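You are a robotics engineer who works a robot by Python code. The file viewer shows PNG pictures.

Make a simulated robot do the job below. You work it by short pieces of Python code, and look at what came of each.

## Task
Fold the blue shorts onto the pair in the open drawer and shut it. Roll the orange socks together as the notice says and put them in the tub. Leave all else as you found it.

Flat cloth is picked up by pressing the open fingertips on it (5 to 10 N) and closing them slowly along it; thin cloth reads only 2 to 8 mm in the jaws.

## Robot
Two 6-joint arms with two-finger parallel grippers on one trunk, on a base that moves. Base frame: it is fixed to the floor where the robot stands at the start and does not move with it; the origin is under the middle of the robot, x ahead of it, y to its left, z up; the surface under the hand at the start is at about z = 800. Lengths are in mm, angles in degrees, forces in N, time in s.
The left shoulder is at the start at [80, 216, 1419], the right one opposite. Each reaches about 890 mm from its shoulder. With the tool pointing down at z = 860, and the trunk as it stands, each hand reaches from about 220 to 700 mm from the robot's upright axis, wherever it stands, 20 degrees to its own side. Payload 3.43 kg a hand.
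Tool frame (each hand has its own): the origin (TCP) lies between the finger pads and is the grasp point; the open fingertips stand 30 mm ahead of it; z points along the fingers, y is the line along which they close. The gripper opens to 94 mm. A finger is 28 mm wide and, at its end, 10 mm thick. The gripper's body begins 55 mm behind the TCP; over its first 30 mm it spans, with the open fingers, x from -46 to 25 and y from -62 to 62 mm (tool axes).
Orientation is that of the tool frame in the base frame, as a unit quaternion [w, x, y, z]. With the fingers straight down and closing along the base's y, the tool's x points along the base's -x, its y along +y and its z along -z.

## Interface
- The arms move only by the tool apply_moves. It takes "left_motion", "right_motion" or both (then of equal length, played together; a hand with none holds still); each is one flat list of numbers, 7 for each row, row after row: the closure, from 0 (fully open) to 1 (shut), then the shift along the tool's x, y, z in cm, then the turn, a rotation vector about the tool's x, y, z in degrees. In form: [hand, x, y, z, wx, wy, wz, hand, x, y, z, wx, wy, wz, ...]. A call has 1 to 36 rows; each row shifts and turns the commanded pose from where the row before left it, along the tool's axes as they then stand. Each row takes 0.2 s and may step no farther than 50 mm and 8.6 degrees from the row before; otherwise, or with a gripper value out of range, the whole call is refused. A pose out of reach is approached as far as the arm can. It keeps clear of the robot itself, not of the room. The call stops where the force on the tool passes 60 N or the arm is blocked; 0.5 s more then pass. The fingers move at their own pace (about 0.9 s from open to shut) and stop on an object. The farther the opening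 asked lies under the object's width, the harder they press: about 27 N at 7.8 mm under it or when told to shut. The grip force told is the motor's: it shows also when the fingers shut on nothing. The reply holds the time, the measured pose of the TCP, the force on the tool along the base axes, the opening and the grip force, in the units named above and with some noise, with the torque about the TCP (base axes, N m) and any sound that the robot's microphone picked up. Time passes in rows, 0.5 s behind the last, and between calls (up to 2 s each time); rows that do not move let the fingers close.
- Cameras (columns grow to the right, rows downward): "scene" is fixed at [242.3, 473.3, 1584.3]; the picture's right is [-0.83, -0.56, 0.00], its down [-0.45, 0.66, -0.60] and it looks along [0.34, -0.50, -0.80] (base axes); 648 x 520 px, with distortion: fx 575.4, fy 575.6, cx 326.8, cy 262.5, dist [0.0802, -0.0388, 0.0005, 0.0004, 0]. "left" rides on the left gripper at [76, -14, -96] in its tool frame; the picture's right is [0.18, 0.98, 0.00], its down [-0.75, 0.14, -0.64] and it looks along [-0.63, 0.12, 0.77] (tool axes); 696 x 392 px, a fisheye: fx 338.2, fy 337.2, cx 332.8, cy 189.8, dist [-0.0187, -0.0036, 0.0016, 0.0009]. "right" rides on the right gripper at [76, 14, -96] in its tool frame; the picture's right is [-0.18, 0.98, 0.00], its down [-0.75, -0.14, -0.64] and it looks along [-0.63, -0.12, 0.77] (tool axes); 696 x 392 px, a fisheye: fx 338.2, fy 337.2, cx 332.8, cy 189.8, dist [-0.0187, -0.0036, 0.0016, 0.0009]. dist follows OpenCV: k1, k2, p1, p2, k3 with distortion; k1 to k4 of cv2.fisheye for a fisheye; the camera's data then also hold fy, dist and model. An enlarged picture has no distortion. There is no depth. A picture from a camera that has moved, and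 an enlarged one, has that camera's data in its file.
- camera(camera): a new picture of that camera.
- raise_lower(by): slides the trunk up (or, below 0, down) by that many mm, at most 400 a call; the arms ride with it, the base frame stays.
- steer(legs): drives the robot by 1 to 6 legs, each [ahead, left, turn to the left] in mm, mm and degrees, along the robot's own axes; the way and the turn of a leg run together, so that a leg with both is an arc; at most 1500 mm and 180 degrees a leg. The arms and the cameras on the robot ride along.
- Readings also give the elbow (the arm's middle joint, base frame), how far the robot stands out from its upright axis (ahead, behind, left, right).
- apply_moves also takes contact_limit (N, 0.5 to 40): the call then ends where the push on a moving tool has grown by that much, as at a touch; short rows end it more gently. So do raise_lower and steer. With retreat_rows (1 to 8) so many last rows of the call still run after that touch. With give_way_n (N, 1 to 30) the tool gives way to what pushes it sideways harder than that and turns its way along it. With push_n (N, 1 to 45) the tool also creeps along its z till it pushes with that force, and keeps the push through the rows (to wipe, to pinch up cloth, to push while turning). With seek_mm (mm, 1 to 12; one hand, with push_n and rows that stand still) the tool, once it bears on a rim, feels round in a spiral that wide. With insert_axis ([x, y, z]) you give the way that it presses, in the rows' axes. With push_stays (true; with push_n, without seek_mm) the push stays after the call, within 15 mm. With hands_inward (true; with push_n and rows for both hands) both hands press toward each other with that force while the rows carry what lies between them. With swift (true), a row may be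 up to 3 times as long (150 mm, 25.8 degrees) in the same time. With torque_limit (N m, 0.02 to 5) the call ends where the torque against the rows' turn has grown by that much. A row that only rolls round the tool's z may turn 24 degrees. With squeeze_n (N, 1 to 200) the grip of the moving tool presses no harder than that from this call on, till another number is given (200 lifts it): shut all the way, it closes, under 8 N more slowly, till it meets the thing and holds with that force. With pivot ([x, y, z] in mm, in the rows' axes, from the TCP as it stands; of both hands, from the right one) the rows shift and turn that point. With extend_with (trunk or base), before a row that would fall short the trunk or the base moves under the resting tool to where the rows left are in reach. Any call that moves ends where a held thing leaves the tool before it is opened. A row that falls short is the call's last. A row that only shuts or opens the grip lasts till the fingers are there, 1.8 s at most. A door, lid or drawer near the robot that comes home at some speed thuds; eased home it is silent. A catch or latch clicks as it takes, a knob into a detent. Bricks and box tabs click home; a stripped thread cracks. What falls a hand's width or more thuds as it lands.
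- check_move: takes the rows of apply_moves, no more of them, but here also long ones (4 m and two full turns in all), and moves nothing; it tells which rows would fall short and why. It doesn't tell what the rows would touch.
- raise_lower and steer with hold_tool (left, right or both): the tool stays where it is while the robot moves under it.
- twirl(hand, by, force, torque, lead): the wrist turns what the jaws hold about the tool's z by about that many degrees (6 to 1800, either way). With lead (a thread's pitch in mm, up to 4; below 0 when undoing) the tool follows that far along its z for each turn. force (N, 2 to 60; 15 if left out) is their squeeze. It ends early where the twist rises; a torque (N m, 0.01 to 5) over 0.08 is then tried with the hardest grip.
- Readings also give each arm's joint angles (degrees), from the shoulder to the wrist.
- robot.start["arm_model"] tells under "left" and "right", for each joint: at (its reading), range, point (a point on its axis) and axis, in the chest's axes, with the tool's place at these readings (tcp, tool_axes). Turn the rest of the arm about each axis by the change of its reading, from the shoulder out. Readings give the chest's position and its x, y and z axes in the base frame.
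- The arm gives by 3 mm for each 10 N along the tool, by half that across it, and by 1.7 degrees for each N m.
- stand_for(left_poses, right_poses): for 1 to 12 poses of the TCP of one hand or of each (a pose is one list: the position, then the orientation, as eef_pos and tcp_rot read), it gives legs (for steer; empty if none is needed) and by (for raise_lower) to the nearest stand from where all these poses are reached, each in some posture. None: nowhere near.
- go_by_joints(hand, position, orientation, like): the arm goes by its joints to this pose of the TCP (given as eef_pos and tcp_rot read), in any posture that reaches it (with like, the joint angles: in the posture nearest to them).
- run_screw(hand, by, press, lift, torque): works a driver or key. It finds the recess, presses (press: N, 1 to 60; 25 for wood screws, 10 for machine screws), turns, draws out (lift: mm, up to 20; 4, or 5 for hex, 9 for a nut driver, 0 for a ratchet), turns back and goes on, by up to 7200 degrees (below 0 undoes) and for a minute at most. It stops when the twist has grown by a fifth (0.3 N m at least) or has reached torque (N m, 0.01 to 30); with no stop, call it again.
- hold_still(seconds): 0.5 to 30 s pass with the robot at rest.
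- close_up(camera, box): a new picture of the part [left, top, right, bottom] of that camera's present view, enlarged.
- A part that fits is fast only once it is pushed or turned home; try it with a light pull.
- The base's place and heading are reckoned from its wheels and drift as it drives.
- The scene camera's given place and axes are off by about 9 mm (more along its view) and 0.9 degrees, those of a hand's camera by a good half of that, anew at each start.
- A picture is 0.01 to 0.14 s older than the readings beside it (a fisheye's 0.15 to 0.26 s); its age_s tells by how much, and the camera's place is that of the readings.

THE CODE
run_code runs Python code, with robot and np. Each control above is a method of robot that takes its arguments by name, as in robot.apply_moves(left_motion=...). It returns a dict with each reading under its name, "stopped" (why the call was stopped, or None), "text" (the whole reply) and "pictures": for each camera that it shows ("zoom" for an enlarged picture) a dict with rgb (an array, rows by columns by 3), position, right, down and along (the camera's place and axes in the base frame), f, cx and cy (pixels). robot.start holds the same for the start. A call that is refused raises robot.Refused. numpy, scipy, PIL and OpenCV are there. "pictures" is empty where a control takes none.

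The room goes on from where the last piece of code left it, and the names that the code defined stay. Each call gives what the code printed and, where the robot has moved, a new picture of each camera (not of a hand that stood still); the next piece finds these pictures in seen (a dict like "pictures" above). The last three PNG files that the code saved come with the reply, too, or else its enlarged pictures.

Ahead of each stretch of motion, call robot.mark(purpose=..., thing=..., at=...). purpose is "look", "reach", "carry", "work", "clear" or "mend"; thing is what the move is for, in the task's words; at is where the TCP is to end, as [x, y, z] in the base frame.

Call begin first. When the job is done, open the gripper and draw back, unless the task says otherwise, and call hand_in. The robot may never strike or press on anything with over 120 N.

Request:
begin()

```text
The code runs in /workdir/runs/start0.
time_s: 0.0
left_eef_pos: [568.0, 216.9, 985.8]
left_tcp_rot: [0.0, 0.0, 1.0, 0.0]
left_ft_force: [0.0, 0.0, 0.0]
left_ft_torque: [0.0, 0.0, 0.0]
left_gripper_width: 93.9
left_grip_force: 0.1
left_joint angles: [0.2, 23.9, 0.0, 88.9, 0.0, -112.8, -0.1]
left_elbow: [261.0, 216.0, 1102.0]
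right_eef_pos: [531.2, -317.6, 986.3]
right_tcp_rot: [0.0, 0.0, 1.0, 0.0]
right_ft_force: [0.0, 0.0, 0.0]
right_ft_torque: [0.0, 0.0, 0.0]
right_gripper_width: 93.9
right_grip_force: 0.1
right_joint angles: [12.7, 20.0, 0.0, 95.0, 0.0, -115.0, -12.8]
right_elbow: [235.0, -251.0, 1091.0]
trunk travel left (down, up): [-750.0, 90.0]
robot x, y, heading: [0.5, -1.9, 0.0]
stands out: [610.0, 330.0, 300.0, 380.0]
chest position: [0.5, -0.1, 1418.4]
chest axes: [[1.0, 0.0, -0.0003], [0.0, 1.0, 0.0], [0.0003, 0.0, 1.0]]
at 0 s; pictures: scene, right, left
```

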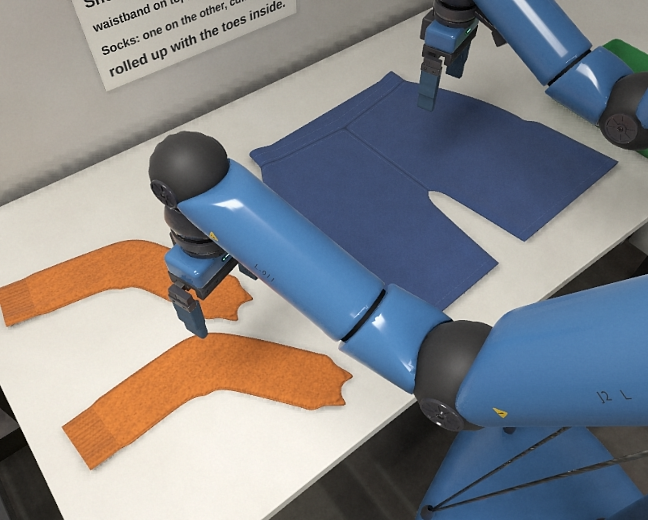

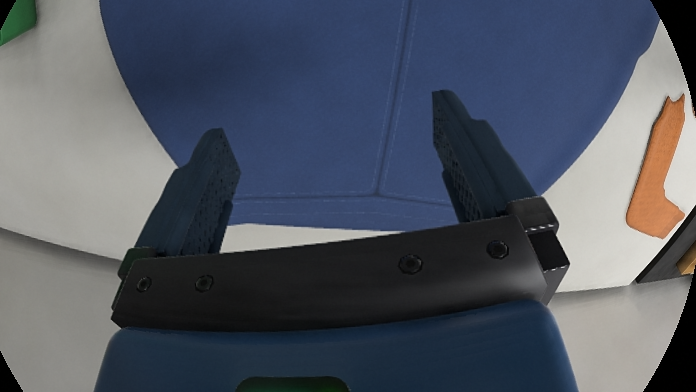

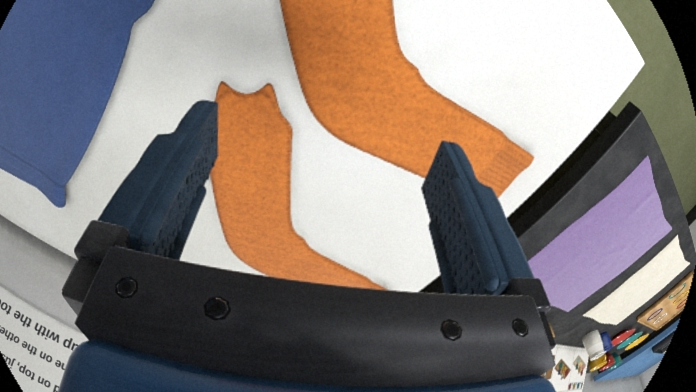

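```python
import numpy as np, cv2
from PIL import Image
print(robot.start.keys())
print(robot.start['arm_model'])
for k,v in robot.start['pictures'].items():
    print(k,{a:b for a,b in v.items() if a!='rgb'})
r=robot.close_up(camera='scene',box=[40,0,340,120])
Image.fromarray(r['pictures']['zoom']['rgb']).save('a.png')
r=robot.close_up(camera='left',box=[0,250,160,392])
Image.fromarray(r['pictures']['zoom']['rgb']).rotate(180).save('b.png')
r=robot.close_up(camera='left',box=[480,80,696,392])
Image.fromarray(r['pictures']['zoom']['rgb']).save('c.png')
print({a:b for a,b in r['pictures']['zoom'].items() if a!='rgb'})
```

```text
dict_keys(['stopped', 'text', 'time_s', 'left_eef_pos', 'left_tcp_rot', 'left_ft_force', 'left_ft_torque', 'left_gripper_width', 'left_grip_force', 'left_joint angles', 'left_elbow', 'right_eef_pos', 'right_tcp_rot', 'right_ft_force', 'right_ft_torque', 'right_gripper_width', 'right_grip_force', 'right_joint angles', 'right_elbow', 'trunk travel left (down, up)', 'robot x, y, heading', 'stands out', 'chest position', 'chest axes', 'pictures', 'arm_model'])
{'left': {'at': [0.16, 23.9, 0.0, 88.89, 0.01, -112.78, -0.13], 'range': [[-107.0, 107.0], [-66.0, 124.0], [0.0, 0.0], [2.0, 147.0], [-164.0, 164.0], [-115.0, 115.0], [-172.0, 172.0]], 'point': [[79.6, 215.7, 102.1], [79.6, 215.7, 0.2], [123.7, 215.8, -99.2], [260.4, 216.1, -316.1], [368.4, 216.4, -310.8], [567.4, 217.0, -227.2], [567.5, 217.0, -297.2]], 'axis': [[-0.0003, 0.0, 1.0], [0.0027, -1.0, 0.0], [0.0, 0.0, 0.0], [0.0027, -1.0, 0.0], [-0.9218, -0.0025, -0.3876], [0.0027, -1.0, 0.0002], [-0.0003, 0.0002, 1.0]], 'slides': [False, False, False, False, False, False, False], 'tcp': [567.5, 217.0, -432.2], 'tool_axes': [[-1.0, -0.0005, -0.0003], [-0.0005, 1.0, -0.0002], [0.0003, -0.0002, -1.0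]]}, 'right': {'at': [12.74, 20.03, 0.0, 95.01, 0.0, -115.02, -12.76], 'range': [[-107.0, 107.0], [-66.0, 124.0], [0.0, 0.0], [2.0, 147.0], [-164.0, 164.0], [-115.0, 115.0], [-172.0, 172.0]], 'point': [[79.6, -215.6, 102.1], [79.6, -215.6, 0.2], [116.0, -223.8, -101.9], [234.7, -250.6, -327.6], [339.8, -274.4, -318.1], [530.6, -317.5, -226.6], [530.6, -317.5, -296.6]], 'axis': [[0.0003, 0.0, -1.0], [-0.2205, -0.9754, 0.0], [0.0, 0.0, 0.0], [-0.2205, -0.9754, 0.0], [0.8836, -0.1998, 0.4235], [-0.2205, -0.9754, 0.0], [0.0005, -0.0002, -1.0]], 'slides': [False, False, False, False, False, False, False], 'tcp': [530.7, -317.6, -431.6], 'tool_axes': [[-1.0, -0.0003, -0.0005], [-0.0003, 1.0, -0.0002], [0.0005, -0.0002, -1.0]]}}
scene {'position': array([ 242.3,  473.3, 1584.3]), 'right': array([-0.8267, -0.5627,  0.    ]), 'down': array([-0.4484,  0.6587, -0.6041]), 'along': array([ 0.34  , -0.4994, -0.7969]), 'f': 575.4, 'cx': 326.8, 'cy': 262.5, 'fy': 575.6, 'dist': array([ 0.0802, -0.0388,  0.0005,  0.0004,  0.    ]), 'model': 'radial', 'age_s': 0.045}
right {'position': array([ 453.9, -303.3, 1083.8]), 'right': array([1.837e-01, 9.830e-01, 1.000e-04]), 'down': array([ 0.7533, -0.1408,  0.6423]), 'along': array([ 0.6315, -0.1179, -0.7664]), 'f': 338.2, 'cx': 332.8, 'cy': 189.8, 'fy': 337.2, 'dist': array([-0.0187, -0.0036,  0.0016,  0.0009]), 'model': 'fisheye', 'age_s': 0.222}
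left {'position': array([ 492.4,  202.2, 1082.1]), 'right': array([-1.846e-01,  9.828e-01, -1.000e-04]), 'down': array([0.7533, 0.1415, 0.6422]), 'along': array([ 0.6311,  0.1185, -0.7665]), 'f': 338.2, 'cx': 332.8, 'cy': 189.8, 'fy': 337.2, 'dist': array([-0.0187, -0.0036,  0.0016,  0.0009]), 'model': 'fisheye', 'age_s': 0.203}
{'position': array([ 492.4,  202.2, 1082.1]), 'right': array([-1.846e-01,  9.828e-01, -1.000e-04]), 'down': array([0.7533, 0.1415, 0.6422]), 'along': array([ 0.6311,  0.1185, -0.7665]), 'f': 162.3, 'cx': 347.9, 'cy': 347.9, 'age_s': 0.203}
at 0 s; pictures: a.png, b.png, c.png
```

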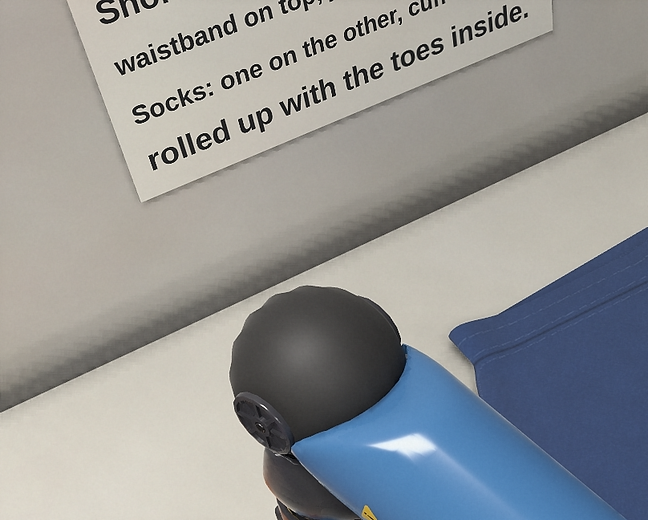

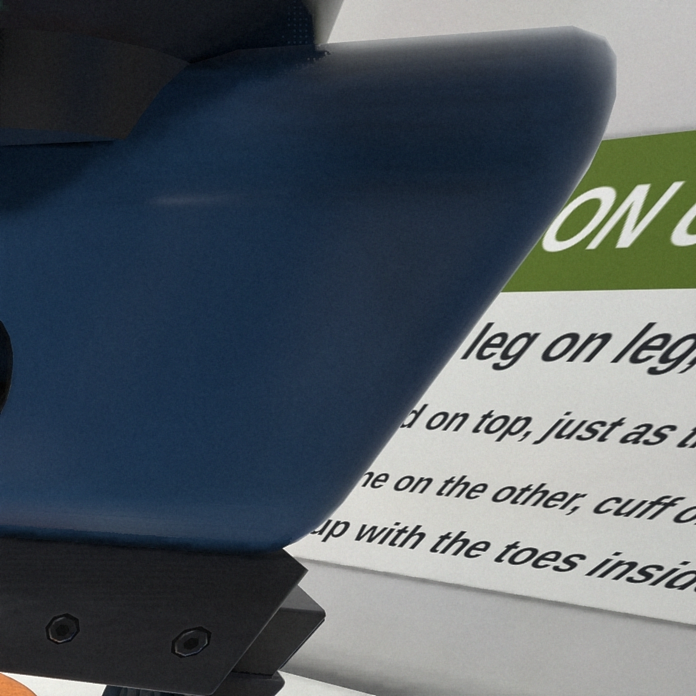

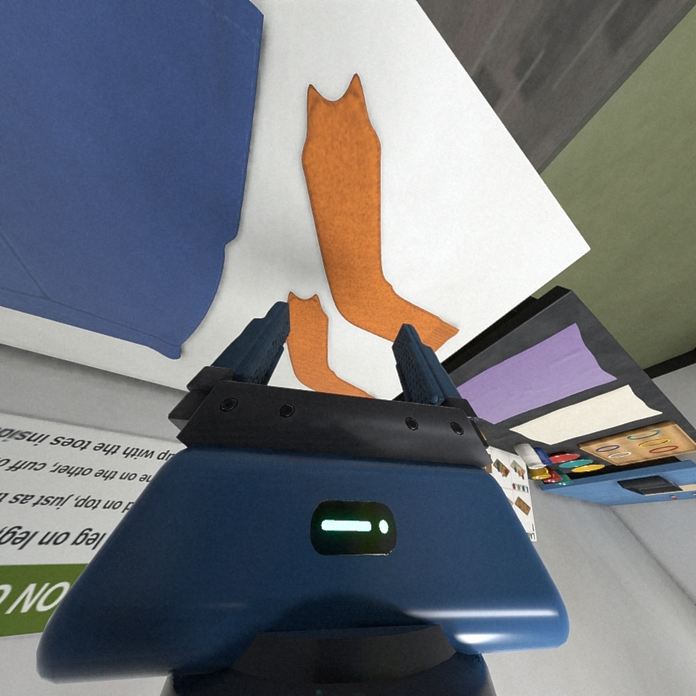

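```python
def zoom(cam,box,name,rot=0):
    r=robot.close_up(camera=cam,box=box)
    z=r['pictures']['zoom']
    im=Image.fromarray(z['rgb'])
    if rot: im=im.rotate(rot)
    im.save(name)
    print(name,{a:b for a,b in z.items() if a!='rgb'})
    return z
z1=zoom('left',[0,200,120,392],'a.png',180)
z2=zoom('right',[0,0,696,392],'b.png',180)
z3=zoom('right',[500,200,696,392],'c.png',180)
```

```text
a.png {'position': array([ 492.4,  202.2, 1082.1]), 'right': array([-1.846e-01,  9.828e-01, -1.000e-04]), 'down': array([0.7533, 0.1415, 0.6422]), 'along': array([ 0.6311,  0.1185, -0.7665]), 'f': 329.9, 'cx': 707.5, 'cy': -11.8, 'age_s': 0.203}
b.png {'position': array([ 453.9, -303.3, 1083.8]), 'right': array([1.837e-01, 9.830e-01, 1.000e-04]), 'down': array([ 0.7533, -0.1408,  0.6423]), 'along': array([ 0.6315, -0.1179, -0.7664]), 'f': 162.3, 'cx': 347.9, 'cy': 347.9, 'age_s': 0.222}
c.png {'position': array([ 453.9, -303.3, 1083.8]), 'right': array([1.837e-01, 9.830e-01, 1.000e-04]), 'down': array([ 0.7533, -0.1408,  0.6423]), 'along': array([ 0.6315, -0.1179, -0.7664]), 'f': 329.7, 'cx': -11.0, 'cy': -11.0, 'age_s': 0.222}
at 0 s; pictures: a.png, b.png, c.png
```

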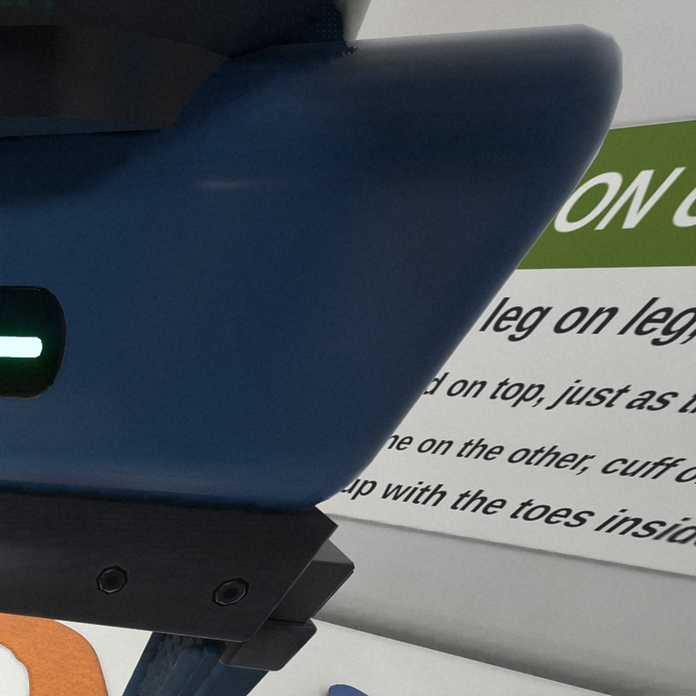

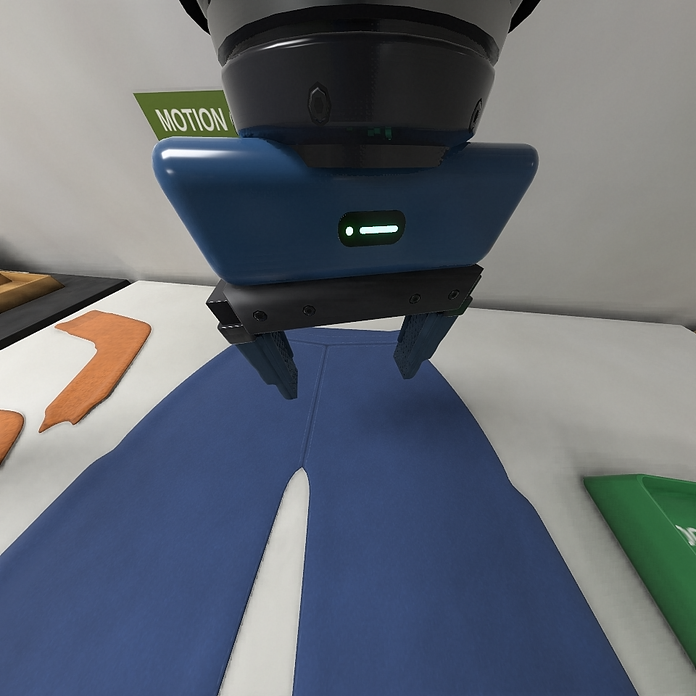

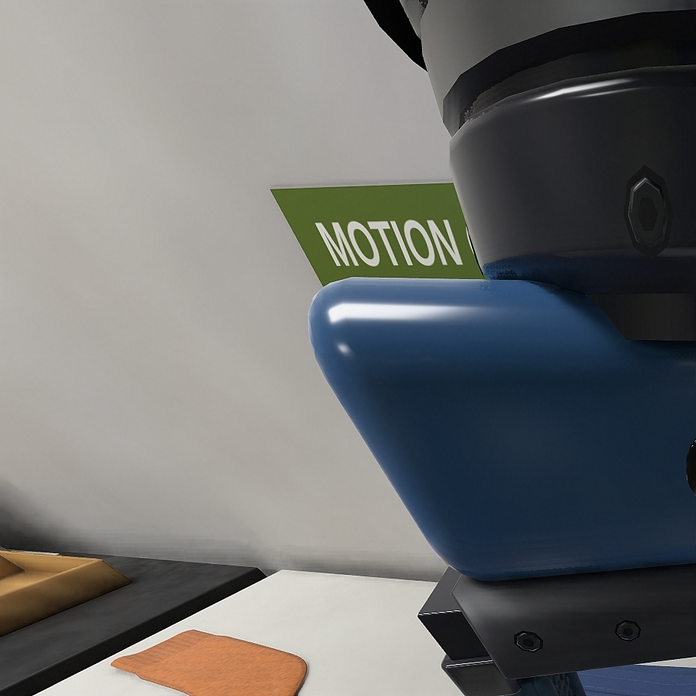

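```python
z1=zoom('left',[500,150,696,392],'a.png',180)
z2=zoom('right',[0,0,200,200],'b.png',180)
z3=zoom('scene',[400,200,648,420],'c.png')
def ray(P,u,v):
    u=np.atleast_1d(np.array(u,float));v=np.atleast_1d(np.array(v,float))
    f=P['f'];fy=P.get('fy',f)
    K=np.array([[f,0,P['cx']],[0,fy,P['cy']],[0,0,1.]])
    pts=np.stack([u,v],1).reshape(-1,1,2)
    m=P.get('model')
    if m=='fisheye':
        x=(u-P['cx'])/f;y=(v-P['cy'])/fy
        td=np.hypot(x,y);th=td.copy();k=P['dist']
        for i in range(20):
            g=th*(1+k[0]*th**2+k[1]*th**4+k[2]*th**6+k[3]*th**8)-td
            dg=1+3*k[0]*th**2+5*k[1]*th**4+7*k[2]*th**6+9*k[3]*th**8
            th=th-g/dg
        s=np.sin(th)/np.maximum(td,1e-9)
        d=np.stack([x*s,y*s,np.cos(th)],1)
    else:
        if m=='radial':
            n=cv2.undistortPoints(pts,K,np.array(P['dist'])).reshape(-1,2)
        else:
            n=np.stack([(u-P['cx'])/f,(v-P['cy'])/fy],1)
        d=np.c_[n,np.ones(len(n))]
    R=np.stack([P['right'],P['down'],P['along']],1)
    d=d@R.T
    return d/np.linalg.norm(d,axis=1,keepdims=True)
def onz(P,u,v,z=800):
    d=ray(P,u,v);o=np.array(P['position'])
    t=(z-o[2])/d[:,2]
    return (o+d*t[:,None]).squeeze()
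def proj(P,X):
    X=np.atleast_2d(np.array(X,float))
    R=np.stack([P['right'],P['down'],P['along']],1)
    c=(X-np.array(P['position']))@R
    f=P['f'];fy=P.get('fy',f);m=P.get('model')
    if m=='fisheye':
        r=np.hypot(c[:,0],c[:,1]);th=np.arctan2(r,c[:,2]);k=P['dist']
        td=th*(1+k[0]*th**2+k[1]*th**4+k[2]*th**6+k[3]*th**8)
        s=td/np.maximum(r,1e-9);x=c[:,0]*s;y=c[:,1]*s
        x[th>1.45]=1e3
    else:
        x=c[:,0]/c[:,2];y=c[:,1]/c[:,2]
        x[c[:,2]<=0]=1e3
        if m=='radial':
            k1,k2,p1,p2,k3=P['dist'];r2=x*x+y*y
            g=1+k1*r2+k2*r2**2+k3*r2**3
            bad=r2>1.0
            x,y=x*g+2*p1*x*y+p2*(r2+2*x*x),y*g+p1*(r2+2*y*y)+2*p2*x*y
            x[bad]=1e3
    return np.stack([x*f+P['cx'],y*fy+P['cy']],1)
def topview(P,x0,x1,y0,y1,z=800,s=1.0,name=None,grid=50):
    # picture: up = +x, left = +y
    xs=np.arange(x1,x0,-1/s);ys=np.arange(y1,y0,-1/s)
    Y,X=np.meshgrid(ys,xs)
    uv=proj(P,np.stack([X.ravel(),Y.ravel(),np.full(X.size,z)],1)).astype(np.float32)
    im=cv2.remap(P['rgb'],uv[:,0].reshape(X.shape),uv[:,1].reshape(X.shape),cv2.INTER_CUBIC)
    out=im.copy()
    if grid:
        ov=out.copy()
        for x in range(int(np.ceil(x0/grid))*grid,int(x1)+1,grid):
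            r=int(round((x1-x)*s));cv2.line(ov,(0,r),(out.shape[1],r),(255,0,0),1)
        for y in range(int(np.ceil(y0/grid))*grid,int(y1)+1,grid):
            c=int(round((y1-y)*s));cv2.line(ov,(c,0),(c,out.shape[0]),(255,0,0),1)
        out=cv2.addWeighted(ov,0.3,out,0.7,0)
        for x in range(int(np.ceil(x0/grid))*grid,int(x1)+1,grid):
            r=int(round((x1-x)*s));cv2.putText(out,str(x),(0,r-2),0,0.38,(255,0,0),1)
        for y in range(int(np.ceil(y0/grid))*grid,int(y1)+1,grid):
            c=int(round((y1-y)*s));cv2.putText(out,str(y),(c+2,10),0,0.38,(255,0,0),1)
    if name: Image.fromarray(out).save(name)
    return im
```

```text
a.png {'position': array([ 492.4,  202.2, 1082.1]), 'right': array([-1.846e-01,  9.828e-01, -1.000e-04]), 'down': array([0.7533, 0.1415, 0.6422]), 'along': array([ 0.6311,  0.1185, -0.7665]), 'f': 294.6, 'cx': 64.1, 'cy': 64.1, 'age_s': 0.203}
b.png {'position': array([ 453.9, -303.3, 1083.8]), 'right': array([1.837e-01, 9.830e-01, 1.000e-04]), 'down': array([ 0.7533, -0.1408,  0.6423]), 'along': array([ 0.6315, -0.1179, -0.7664]), 'f': 317.4, 'cx': 680.6, 'cy': 680.6, 'age_s': 0.222}
c.png {'position': array([ 242.3,  473.3, 1584.3]), 'right': array([-0.8267, -0.5627,  0.    ]), 'down': array([-0.4484,  0.6587, -0.6041]), 'along': array([ 0.34  , -0.4994, -0.7969]), 'f': 1367.7, 'cx': -123.4, 'cy': 148.0, 'age_s': 0.045}
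at 0 s; pictures: a.png, b.png, c.png
```

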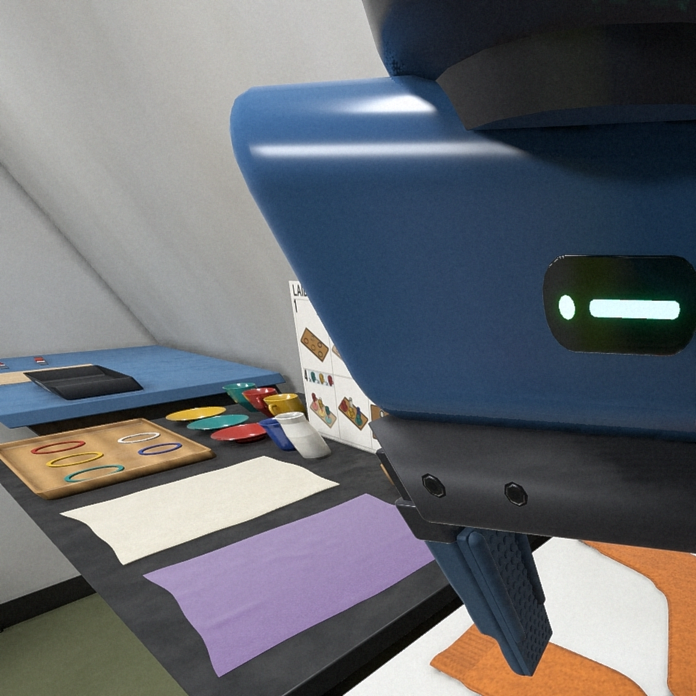

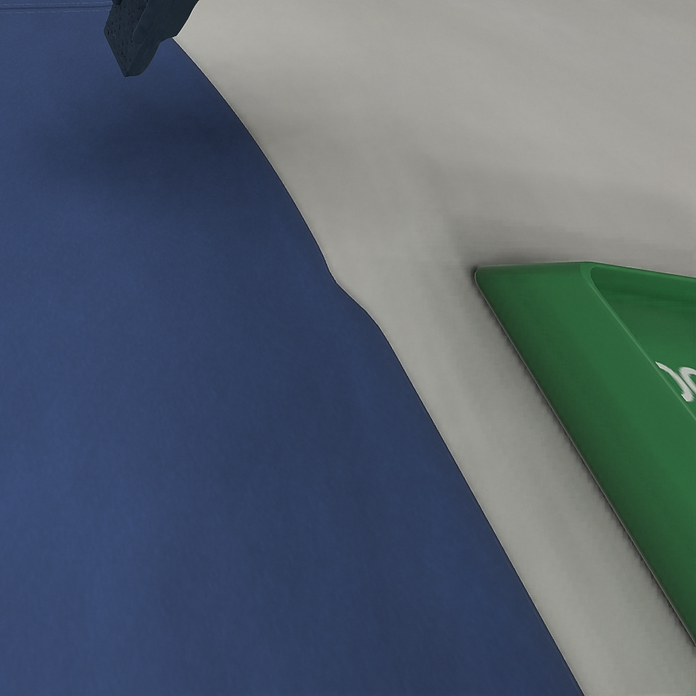

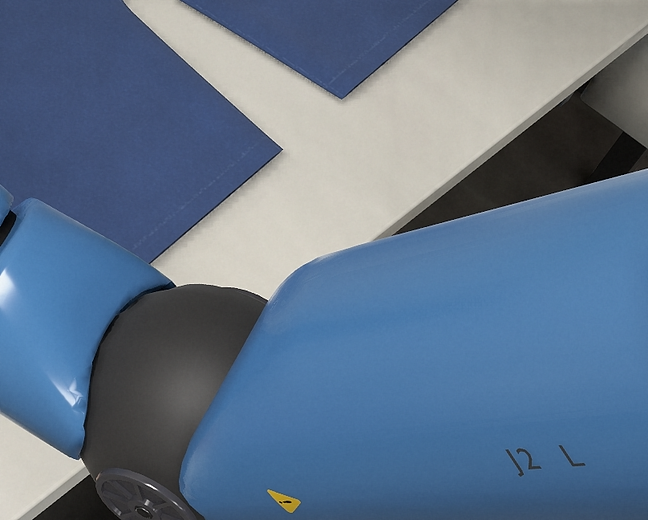

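```python
S0=robot.start['pictures']
topview(S0['scene'],150,950,-850,650,name='a.png',s=0.9)
zl=robot.close_up(camera='left',box=[0,0,696,392])['pictures']['zoom']
zr=robot.close_up(camera='right',box=[0,0,696,392])['pictures']['zoom']
topview(zl,150,1050,-400,1100,name='b.png',s=0.8)
topview(zr,150,1050,-1100,400,name='c.png',s=0.8)
```

```text
at 0 s; pictures: a.png, b.png, c.png
```

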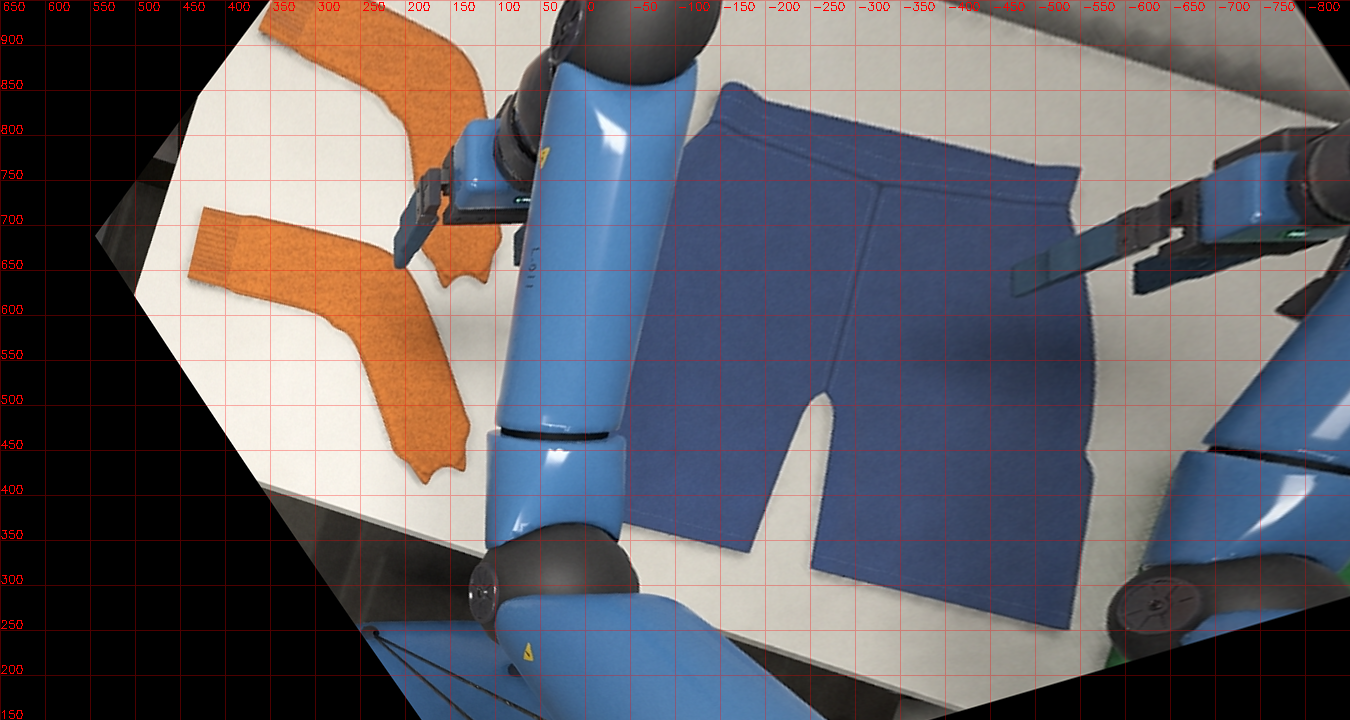

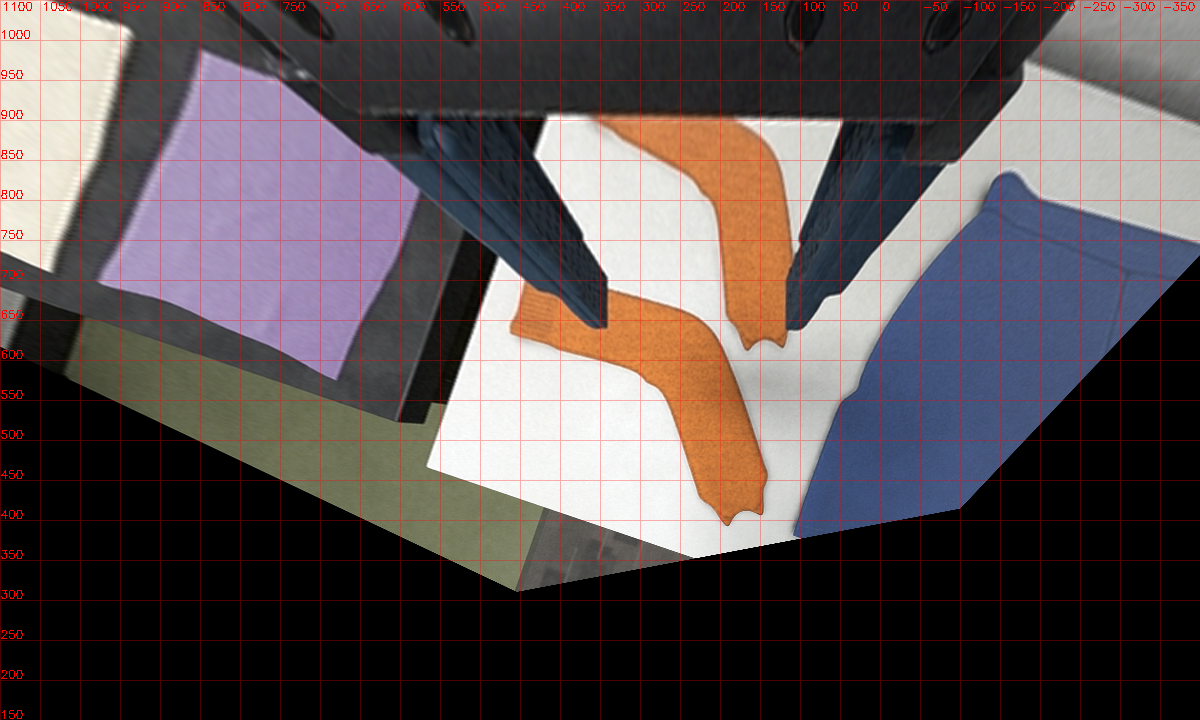

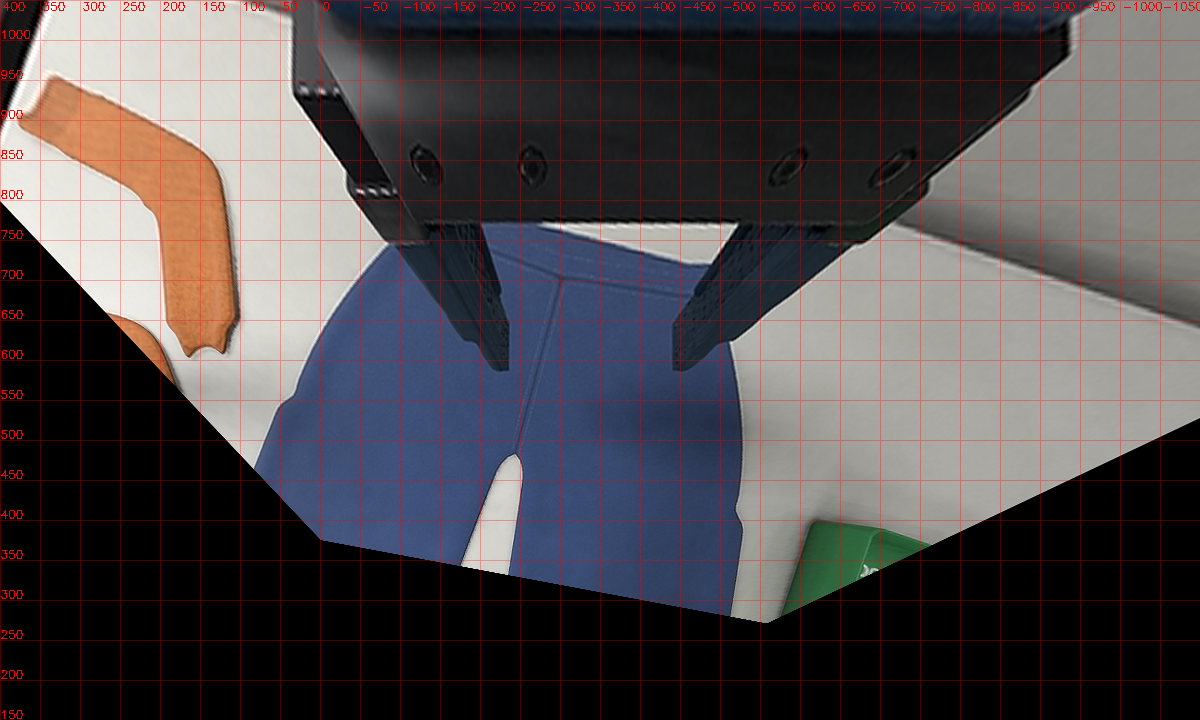

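```python
z1=zoom('scene',[548,190,648,290],'a.png')
z2=zoom('scene',[300,330,648,520],'b.png')
z3=zoom('scene',[540,10,648,170],'c.png')
print(onz(S0['scene'],[648,413,268,0],[218,402,520,208],800))
print(onz(zl,[590],[251],800))
```

```text
a.png {'position': array([ 242.3,  473.3, 1584.3]), 'right': array([-0.8267, -0.5627,  0.    ]), 'down': array([-0.4484,  0.6587, -0.6041]), 'along': array([ 0.34  , -0.4994, -0.7969]), 'f': 3026.8, 'cx': -1059.0, 'cy': 376.8, 'age_s': 0.045}
b.png {'position': array([ 242.3,  473.3, 1584.3]), 'right': array([-0.8267, -0.5627,  0.    ]), 'down': array([-0.4484,  0.6587, -0.6041]), 'along': array([ 0.34  , -0.4994, -0.7969]), 'f': 1093.3, 'cx': 50.7, 'cy': 25.1, 'age_s': 0.045}
c.png {'position': array([ 242.3,  473.3, 1584.3]), 'right': array([-0.8267, -0.5627,  0.    ]), 'down': array([-0.4484,  0.6587, -0.6041]), 'along': array([ 0.34  , -0.4994, -0.7969]), 'f': 1908.2, 'cx': -428.2, 'cy': 819.8, 'age_s': 0.045}
[[ 161.06233101 -421.50034806  800.        ]
 [ 333.04899547  119.9443099   800.        ]
 [ 408.83475795  360.7967685   800.        ]
 [1133.33481756  211.24407557  800.        ]]
[469.33871159 570.14486739 800.        ]
at 0 s; pictures: a.png, b.png, c.png
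```

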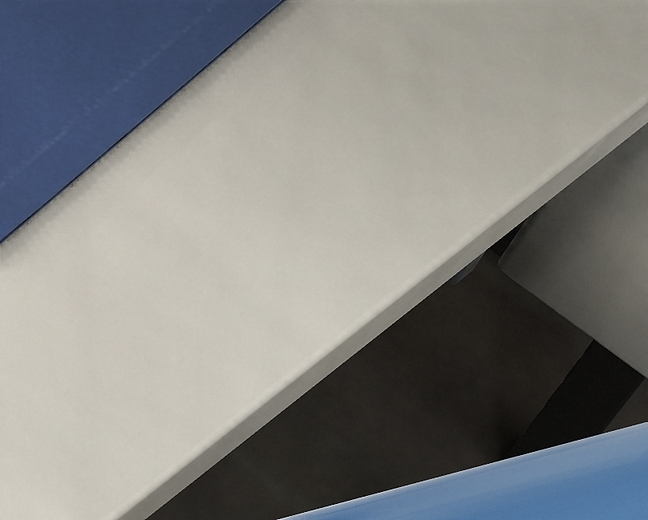

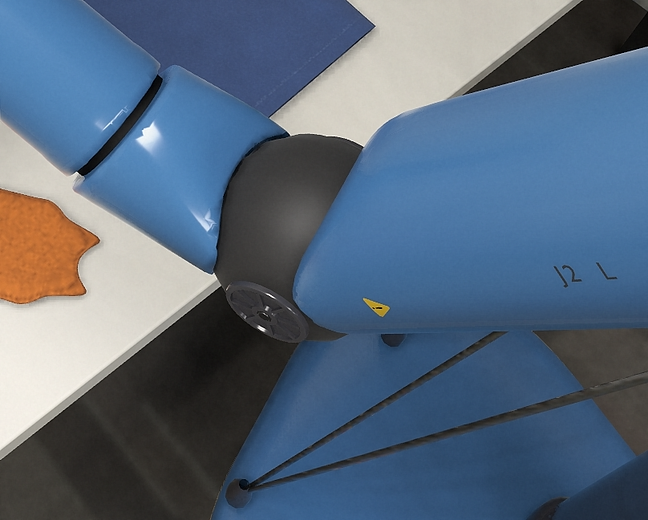

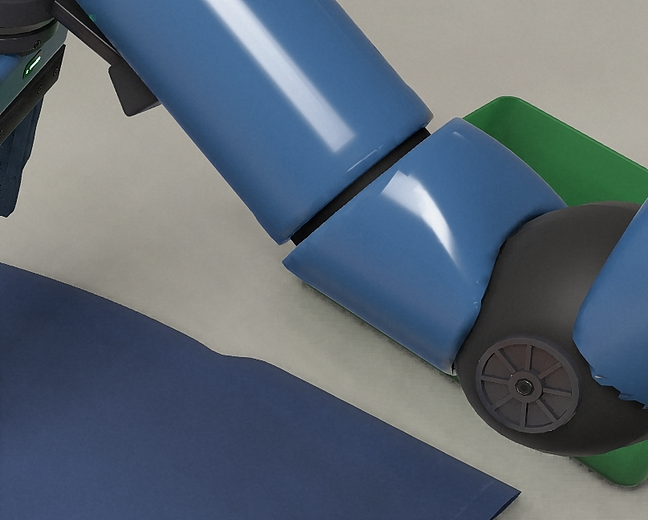

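```python
from scipy.spatial.transform import Rotation as Rot, Slerp
def q2R(q): return Rot.from_quat([q[1],q[2],q[3],q[0]])
def R2q(R):
    x,y,z,w=R.as_quat(); return [float(w),float(x),float(y),float(z)]
last=robot.start
def show(r):
    global last
    last=r
    for k in ['stopped','time_s','robot x, y, heading','chest position','stands out']:
        if k in r: print(k,r[k],end=' | ')
    print()
    for h in ['left','right']:
        if h+'_eef_pos' in r:
            print(h,np.round(r[h+'_eef_pos'],1),np.round(r[h+'_tcp_rot'],3),'F',r[h+'_ft_force'],'w',r[h+'_gripper_width'],'g',r[h+'_grip_force'],'J',r[h+'_joint angles'],'elb',r[h+'_elbow'])
    t=r['text']
    extra=[l for l in t.split('\n') if not any(l.startswith(p) for p in ['left_','right_','time_s','trunk travel','robot x','stands out','chest '])]
    if extra: print('TEXT:',' / '.join(extra))
robot.mark(purpose='look',thing='notice and drawer',at=[410,-463,986])
r=robot.steer(legs=[[0,0,-17.6]]);show(r)
z1=zoom('left',[0,200,160,392],'a.png',180)
z2=zoom('right',[500,200,696,392],'b.png',180)
z3=zoom('right',[0,0,696,392],'c.png',180)
```

```text
stopped None | time_s 1.6 | robot x, y, heading [-0.4, 0.3, -17.5] | chest position [0.9, 0.7, 1418.4] | stands out [610.0, 370.0, 360.0, 380.0] | 
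left [607.2  38.1 985.7] [0.    0.151 0.988 0.   ] F [-1.9, -0.7, -0.3] w 93.9 g 0.1 J [0.2, 23.9, 0.0, 88.9, 0.0, -112.8, -0.1] elb [313.0, 128.0, 1102.0]
right [ 412.7 -461.3  986.1] [0.    0.151 0.988 0.   ] F [-2.1, 0.3, -0.1] w 93.9 g 0.0 J [12.7, 20.1, 0.0, 94.9, 0.0, -114.9, -12.8] elb [150.0, -309.0, 1091.0]
a.png {'position': array([ 530.9,   46.8, 1082. ]), 'right': array([ 1.173e-01,  9.931e-01, -4.000e-04]), 'down': array([ 0.7614, -0.0897,  0.642 ]), 'along': array([ 0.6375, -0.0756, -0.7667]), 'f': 329.7, 'cx': 706.9, 'cy': -11.2, 'age_s': 0.22}
b.png {'position': array([ 343.2, -424.7, 1083.6]), 'right': array([ 4.689e-01,  8.832e-01, -5.000e-04]), 'down': array([ 0.6771, -0.3591,  0.6424]), 'along': array([ 0.5671, -0.3016, -0.7664]), 'f': 329.7, 'cx': -11.0, 'cy': -11.0, 'age_s': 0.239}
c.png {'position': array([ 343.2, -424.7, 1083.6]), 'right': array([ 4.689e-01,  8.832e-01, -5.000e-04]), 'down': array([ 0.6771, -0.3591,  0.6424]), 'along': array([ 0.5671, -0.3016, -0.7664]), 'f': 162.3, 'cx': 347.9, 'cy': 347.9, 'age_s': 0.239}
at 2 s; pictures: scene, right, left, a.png, b.png, c.png
```

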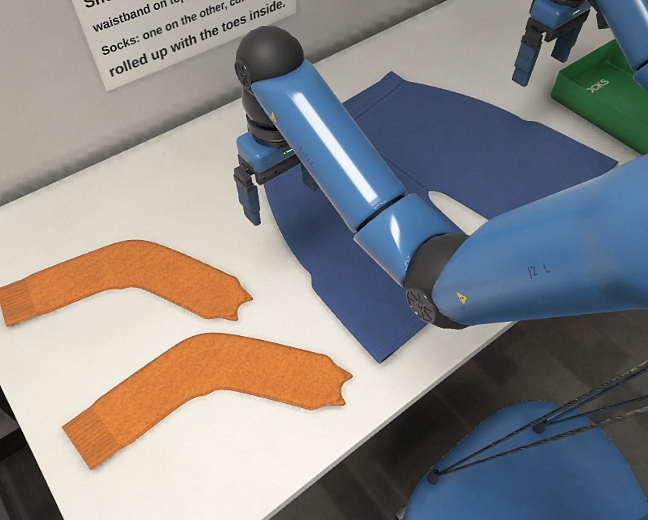

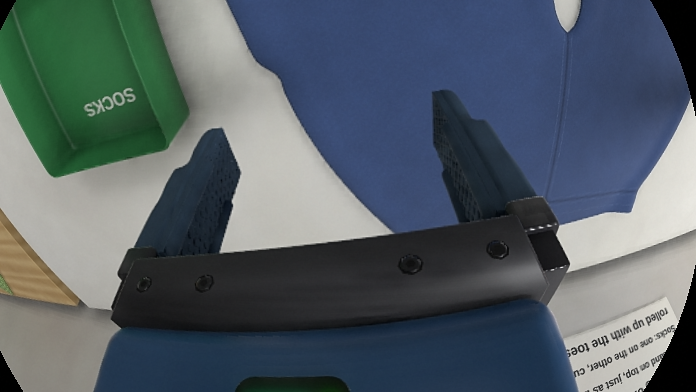

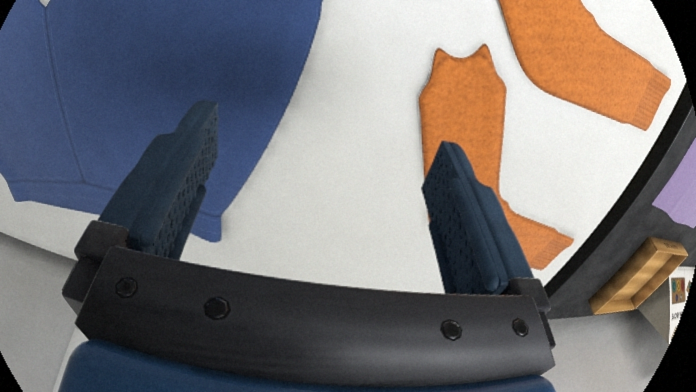

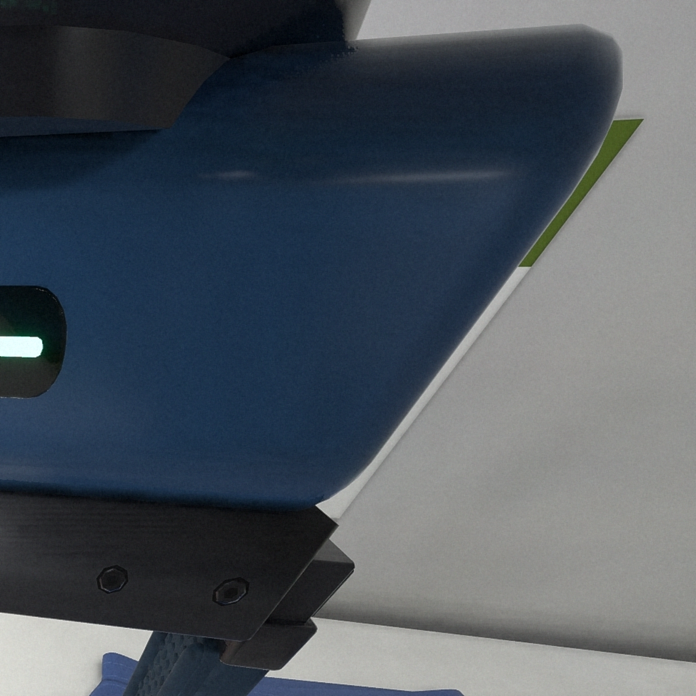

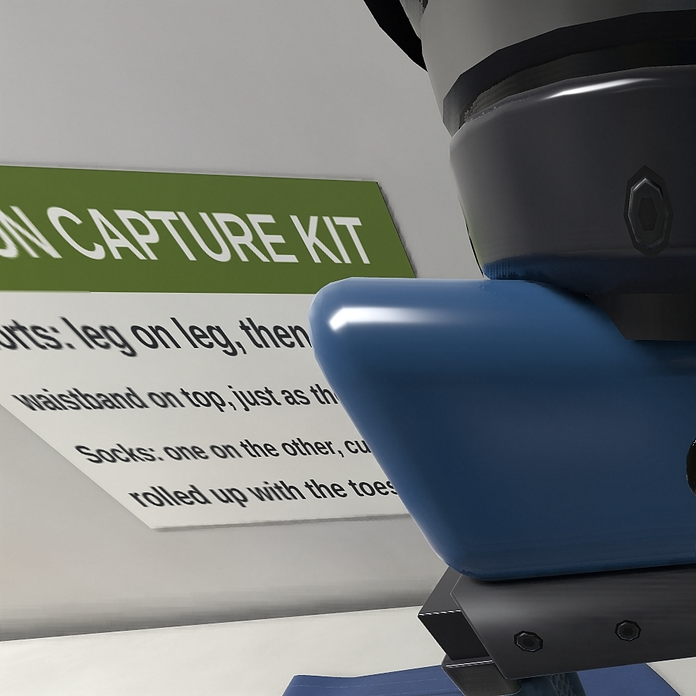

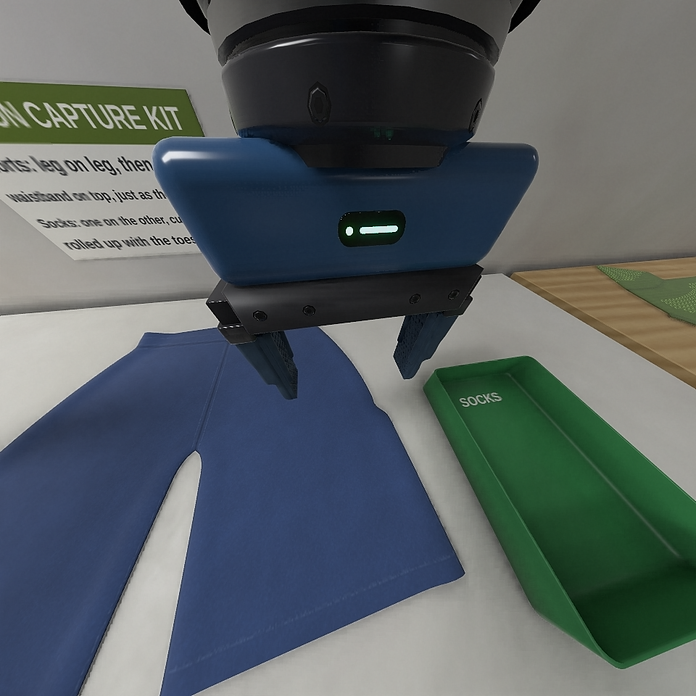

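```python
TH=-17.6
RT=Rot.from_euler('z',TH,degrees=True)
def T2B(p): return RT.apply(np.array(p,float))
def B2T(p): return RT.inv().apply(np.array(p,float))
RDOWN=Rot.from_quat([0,1,0,0])
def ori(yaw=0,pitch=0,roll=0):
    # table frame. yaw: about up. pitch>0: fingers lean forward (along heading yaw). roll>0: fingers lean to the left of heading
    return RT*Rot.from_euler('z',yaw,degrees=True)*Rot.from_euler('x',roll,degrees=True)*Rot.from_euler('y',-pitch,degrees=True)*RDOWN
def pose(h,r=None):
    r=r or last
    return np.array(r[h+'_eef_pos'],float),q2R(r[h+'_tcp_rot'])
grip={'left':0.0,'right':0.0}
def torows(p,R,seq):
    rows=[]
    for (p2,R2,g) in seq:
        d=R.inv().apply(p2-p)/10;w=np.degrees((R.inv()*R2).as_rotvec())
        rows+= [float(np.clip(g,0,1))]+[float(x) for x in d]+[float(x) for x in w]
        p,R=p2,R2
    return rows
from scipy.interpolate import CubicSpline, PchipInterpolator
def path(h,wps,n=None,vmax=45,wmax=8.0,ease=True,start=None,knots=None):
    # wps: list of (pos in table frame, Rot in base, closure); smooth curve through them
    p0,R0=start if start is not None else pose(h)
    P=[p0]+[T2B(w[0]) for w in wps];Rs=[R0]+[w[1] for w in wps];G=[grip[h]]+[w[2] for w in wps]
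    if knots is None:
        L=[max(np.linalg.norm(P[i+1]-P[i])/vmax,np.degrees((Rs[i].inv()*Rs[i+1]).magnitude())/wmax,1e-3) for i in range(len(wps))]
        t=np.r_[0,np.cumsum(L)]
    else: t=np.r_[0,knots]
    f=PchipInterpolator(t,B2T(np.array(P))) if len(P)>2 else (lambda s:B2T(P[0]+np.outer(s/t[-1],P[1]-P[0])))
    sl=Slerp(t,Rot.concatenate(Rs))
    def make(n):
        s=np.arange(1,n+1)/n
        if ease and n>=4:
            v=np.minimum(1,np.minimum((np.arange(n)+0.8)/2.0,(n-np.arange(n)-0.2)/2.0));s=np.cumsum(v)/v.sum()
        s=np.clip(s*t[-1],0,t[-1])
        pp=T2B(f(s));rr=sl(s);gg=np.interp(s,t,G)
        return [(pp[i],rr[i],gg[i]) for i in range(n)]
    if n is not None: return make(n)
    n=1
    while True:
        seq=make(n);a=np.array(torows(p0,R0,seq)).reshape(-1,7)
        if np.linalg.norm(a[:,1:4],axis=1).max()*10<=min(vmax*1.08,49.5) and np.linalg.norm(a[:,4:],axis=1).max()<=min(wmax*1.06,8.5): return seq
        n+=1
def plan(L=None,R=None,**kw):
    seqs={}
    for h,w in (('left',L),('right',R)):
        if w is not None: seqs[h]=path(h,w,**kw)
    if len(seqs)==2:
        n=max(len(s) for s in seqs.values());kw2=dict(kw);kw2['n']=n
        seqs={'left':path('left',L,**kw2),'right':path('right',R,**kw2)}
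    return seqs
def chk(seqs):
    args={h+'_motion':torows(*pose(h),s) for h,s in seqs.items()}
    n=len(list(seqs.values())[0])
    r=robot.check_move(**args);print('rows',n,'check:',r['text']);return r
def run(seqs,quiet=False,**kw):
    global last
    args={h+'_motion':torows(*pose(h),s) for h,s in seqs.items()}
    r=robot.apply_moves(**args,**kw)
    for h,s in seqs.items(): grip[h]=float(s[-1][2])
    if quiet and not r['stopped']: last=r
    else: show(r)
    if not quiet: where()
    return r
def where():
    for h in ['left','right']:
        p,R=pose(h);M=(RT.inv()*R).as_matrix()
        print(h,'T',np.round(B2T(p),1),'x',np.round(M[:,0],2),'y',np.round(M[:,1],2),'z',np.round(M[:,2],2),'elbT',np.round(B2T(last[h+'_elbow'])))
    b=last['robot x, y, heading'];print('baseT',np.round(B2T([b[0],b[1],0])[:2],1),round(b[2]-TH,1),'chest z',last['chest position'][2])
def mark(purpose,thing,atT):
    robot.mark(purpose=purpose,thing=thing,at=[float(round(x)) for x in T2B(atT)])
where()
s=plan(R=[([515,-385,986],ori(-8),0)]);chk(s)
mark('look','notice',[515,-385,986])
r=run(s)
z2=zoom('right',[500,200,696,392],'b.png',180)
```

```text
left T [567.3 219.9 985.7] x [-1. -0. -0.] y [-0.  1.  0.] z [ 0.  0. -1.] elbT [ 260.  217. 1102.]
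right T [ 532.9 -314.9  986.1] x [-1. -0. -0.] y [-0.  1.  0.] z [ 0.  0. -1.] elbT [ 236. -249. 1091.]
baseT [-0.5  0.2] 0.1 chest z 1418.4
rows 2 check: every row is in reach
stopped None | time_s 2.5 | robot x, y, heading [-0.5, 0.2, -17.5] | chest position [0.7, 0.3, 1418.4] | stands out [610.0, 370.0, 360.0, 450.0] | 
left [606.9  38.  985.7] [0.    0.15  0.989 0.   ] F [-0.7, -0.5, -1.7] w 93.9 g 0.0 J [0.2, 23.9, 0.0, 88.9, 0.0, -112.8, -0.1] elb [313.0, 129.0, 1102.0]
right [ 374.3 -522.8  986.3] [0.    0.219 0.976 0.001] F [-1.3, 0.1, -0.9] w 93.9 g 0.0 J [21.7, 20.6, 0.0, 94.2, 0.1, -114.8, -13.8] elb [138.0, -332.0, 1092.0]
TEXT: right joints allow a turn about the tool's z of: [180.0, -150.0]
left T [567.  219.7 985.7] x [-1.   -0.01 -0.  ] y [-0.01  1.    0.  ] z [ 0.  0. -1.] elbT [ 259.  218. 1102.]
right T [ 514.9 -385.2  986.3] x [-0.99  0.13  0.  ] y [0.13 0.99 0.  ] z [-0.  0. -1.] elbT [ 232. -275. 1092.]
baseT [-0.5  0. ] 0.1 chest z 1418.4
b.png {'position': array([ 310.4, -477.2, 1083.9]), 'right': array([0.5857, 0.8105, 0.0011]), 'down': array([ 0.6212, -0.4498,  0.6417]), 'along': array([ 0.5205, -0.3752, -0.767 ]), 'f': 329.7, 'cx': -11.0, 'cy': -11.0, 'age_s': 0.222}
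at 3 s; pictures: scene, right, b.png
```

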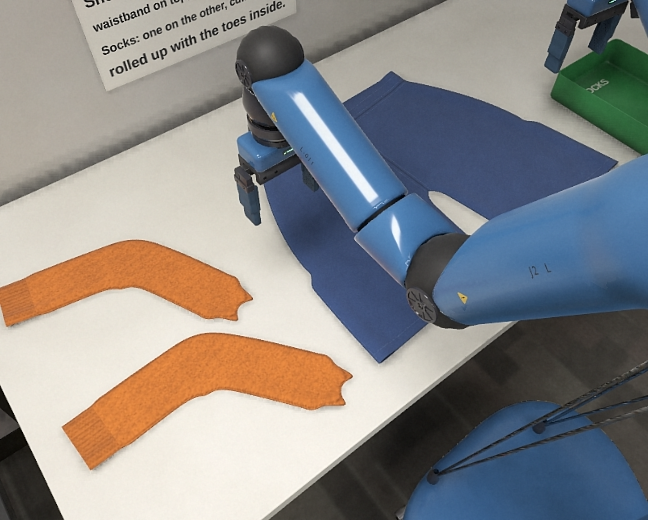

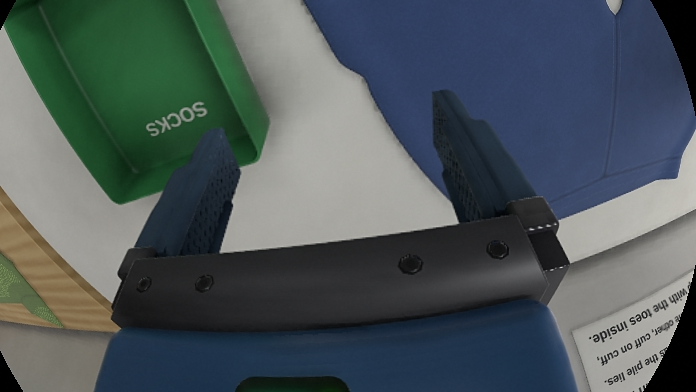

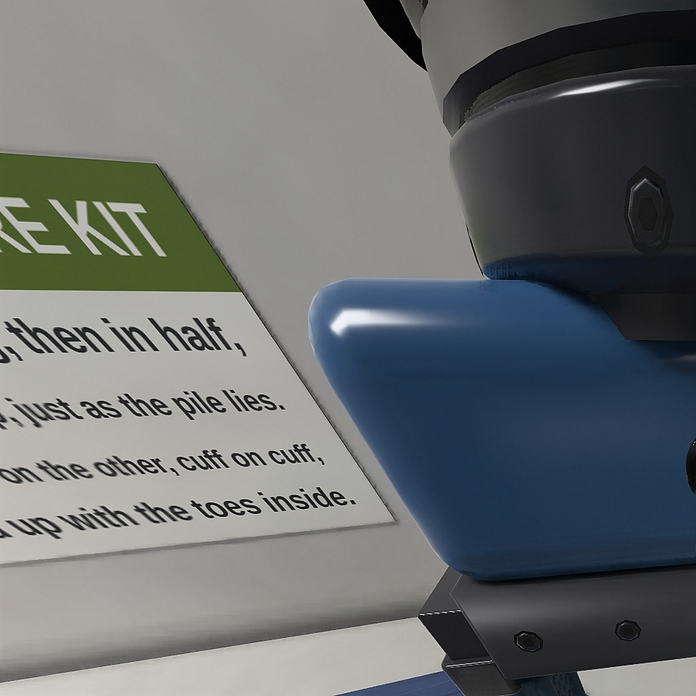

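```python
s=plan(R=[([420,-560,986],ori(-35),0),([235,-675,986],ori(-65),0)]);chk(s)
mark('look','pair in the open drawer',[235,-675,986])
r=run(s)
zd=zoom('right',[0,0,696,392],'b.png',180)
```

```text
rows 11 check: every row is in reach
stopped None | time_s 5.2 | robot x, y, heading [-0.5, 0.2, -17.4] | chest position [0.4, -0.2, 1418.4] | stands out [610.0, 370.0, 360.0, 720.0] | 
left [606.8  37.7 985.9] [0.    0.15  0.989 0.   ] F [-0.9, -0.7, -1.1] w 93.9 g 0.1 J [0.2, 23.9, 0.0, 88.9, 0.0, -112.8, -0.1] elb [313.0, 129.0, 1102.0]
right [  18.7 -713.5  986.5] [-0.001  0.66   0.751 -0.001] F [-1.2, -0.4, -1.6] w 93.9 g 0.1 J [71.9, 23.3, 0.0, 90.0, -0.1, -113.3, -6.6] elb [15.0, -407.0, 1100.0]
TEXT: right joints allow a turn about the tool's z of: [170.0, -160.0]
left T [567.  219.4 985.9] x [-1.   -0.01 -0.  ] y [-0.01  1.    0.  ] z [ 0.  0. -1.] elbT [ 259.  218. 1102.]
right T [ 233.6 -674.4  986.5] x [-0.42  0.91  0.  ] y [ 0.91  0.42 -0.  ] z [-0. -0. -1.] elbT [ 137. -383. 1100.]
baseT [-0.5  0. ] 0.2 chest z 1418.4
b.png {'position': array([  22.4, -635.9, 1084.1]), 'right': array([ 0.9984, -0.0566, -0.0011]), 'down': array([-0.0426, -0.7657,  0.6418]), 'along': array([-0.0371, -0.6407, -0.7668]), 'f': 162.3, 'cx': 347.9, 'cy': 347.9, 'age_s': 0.228}
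at 5 s; pictures: scene, right, b.png
```

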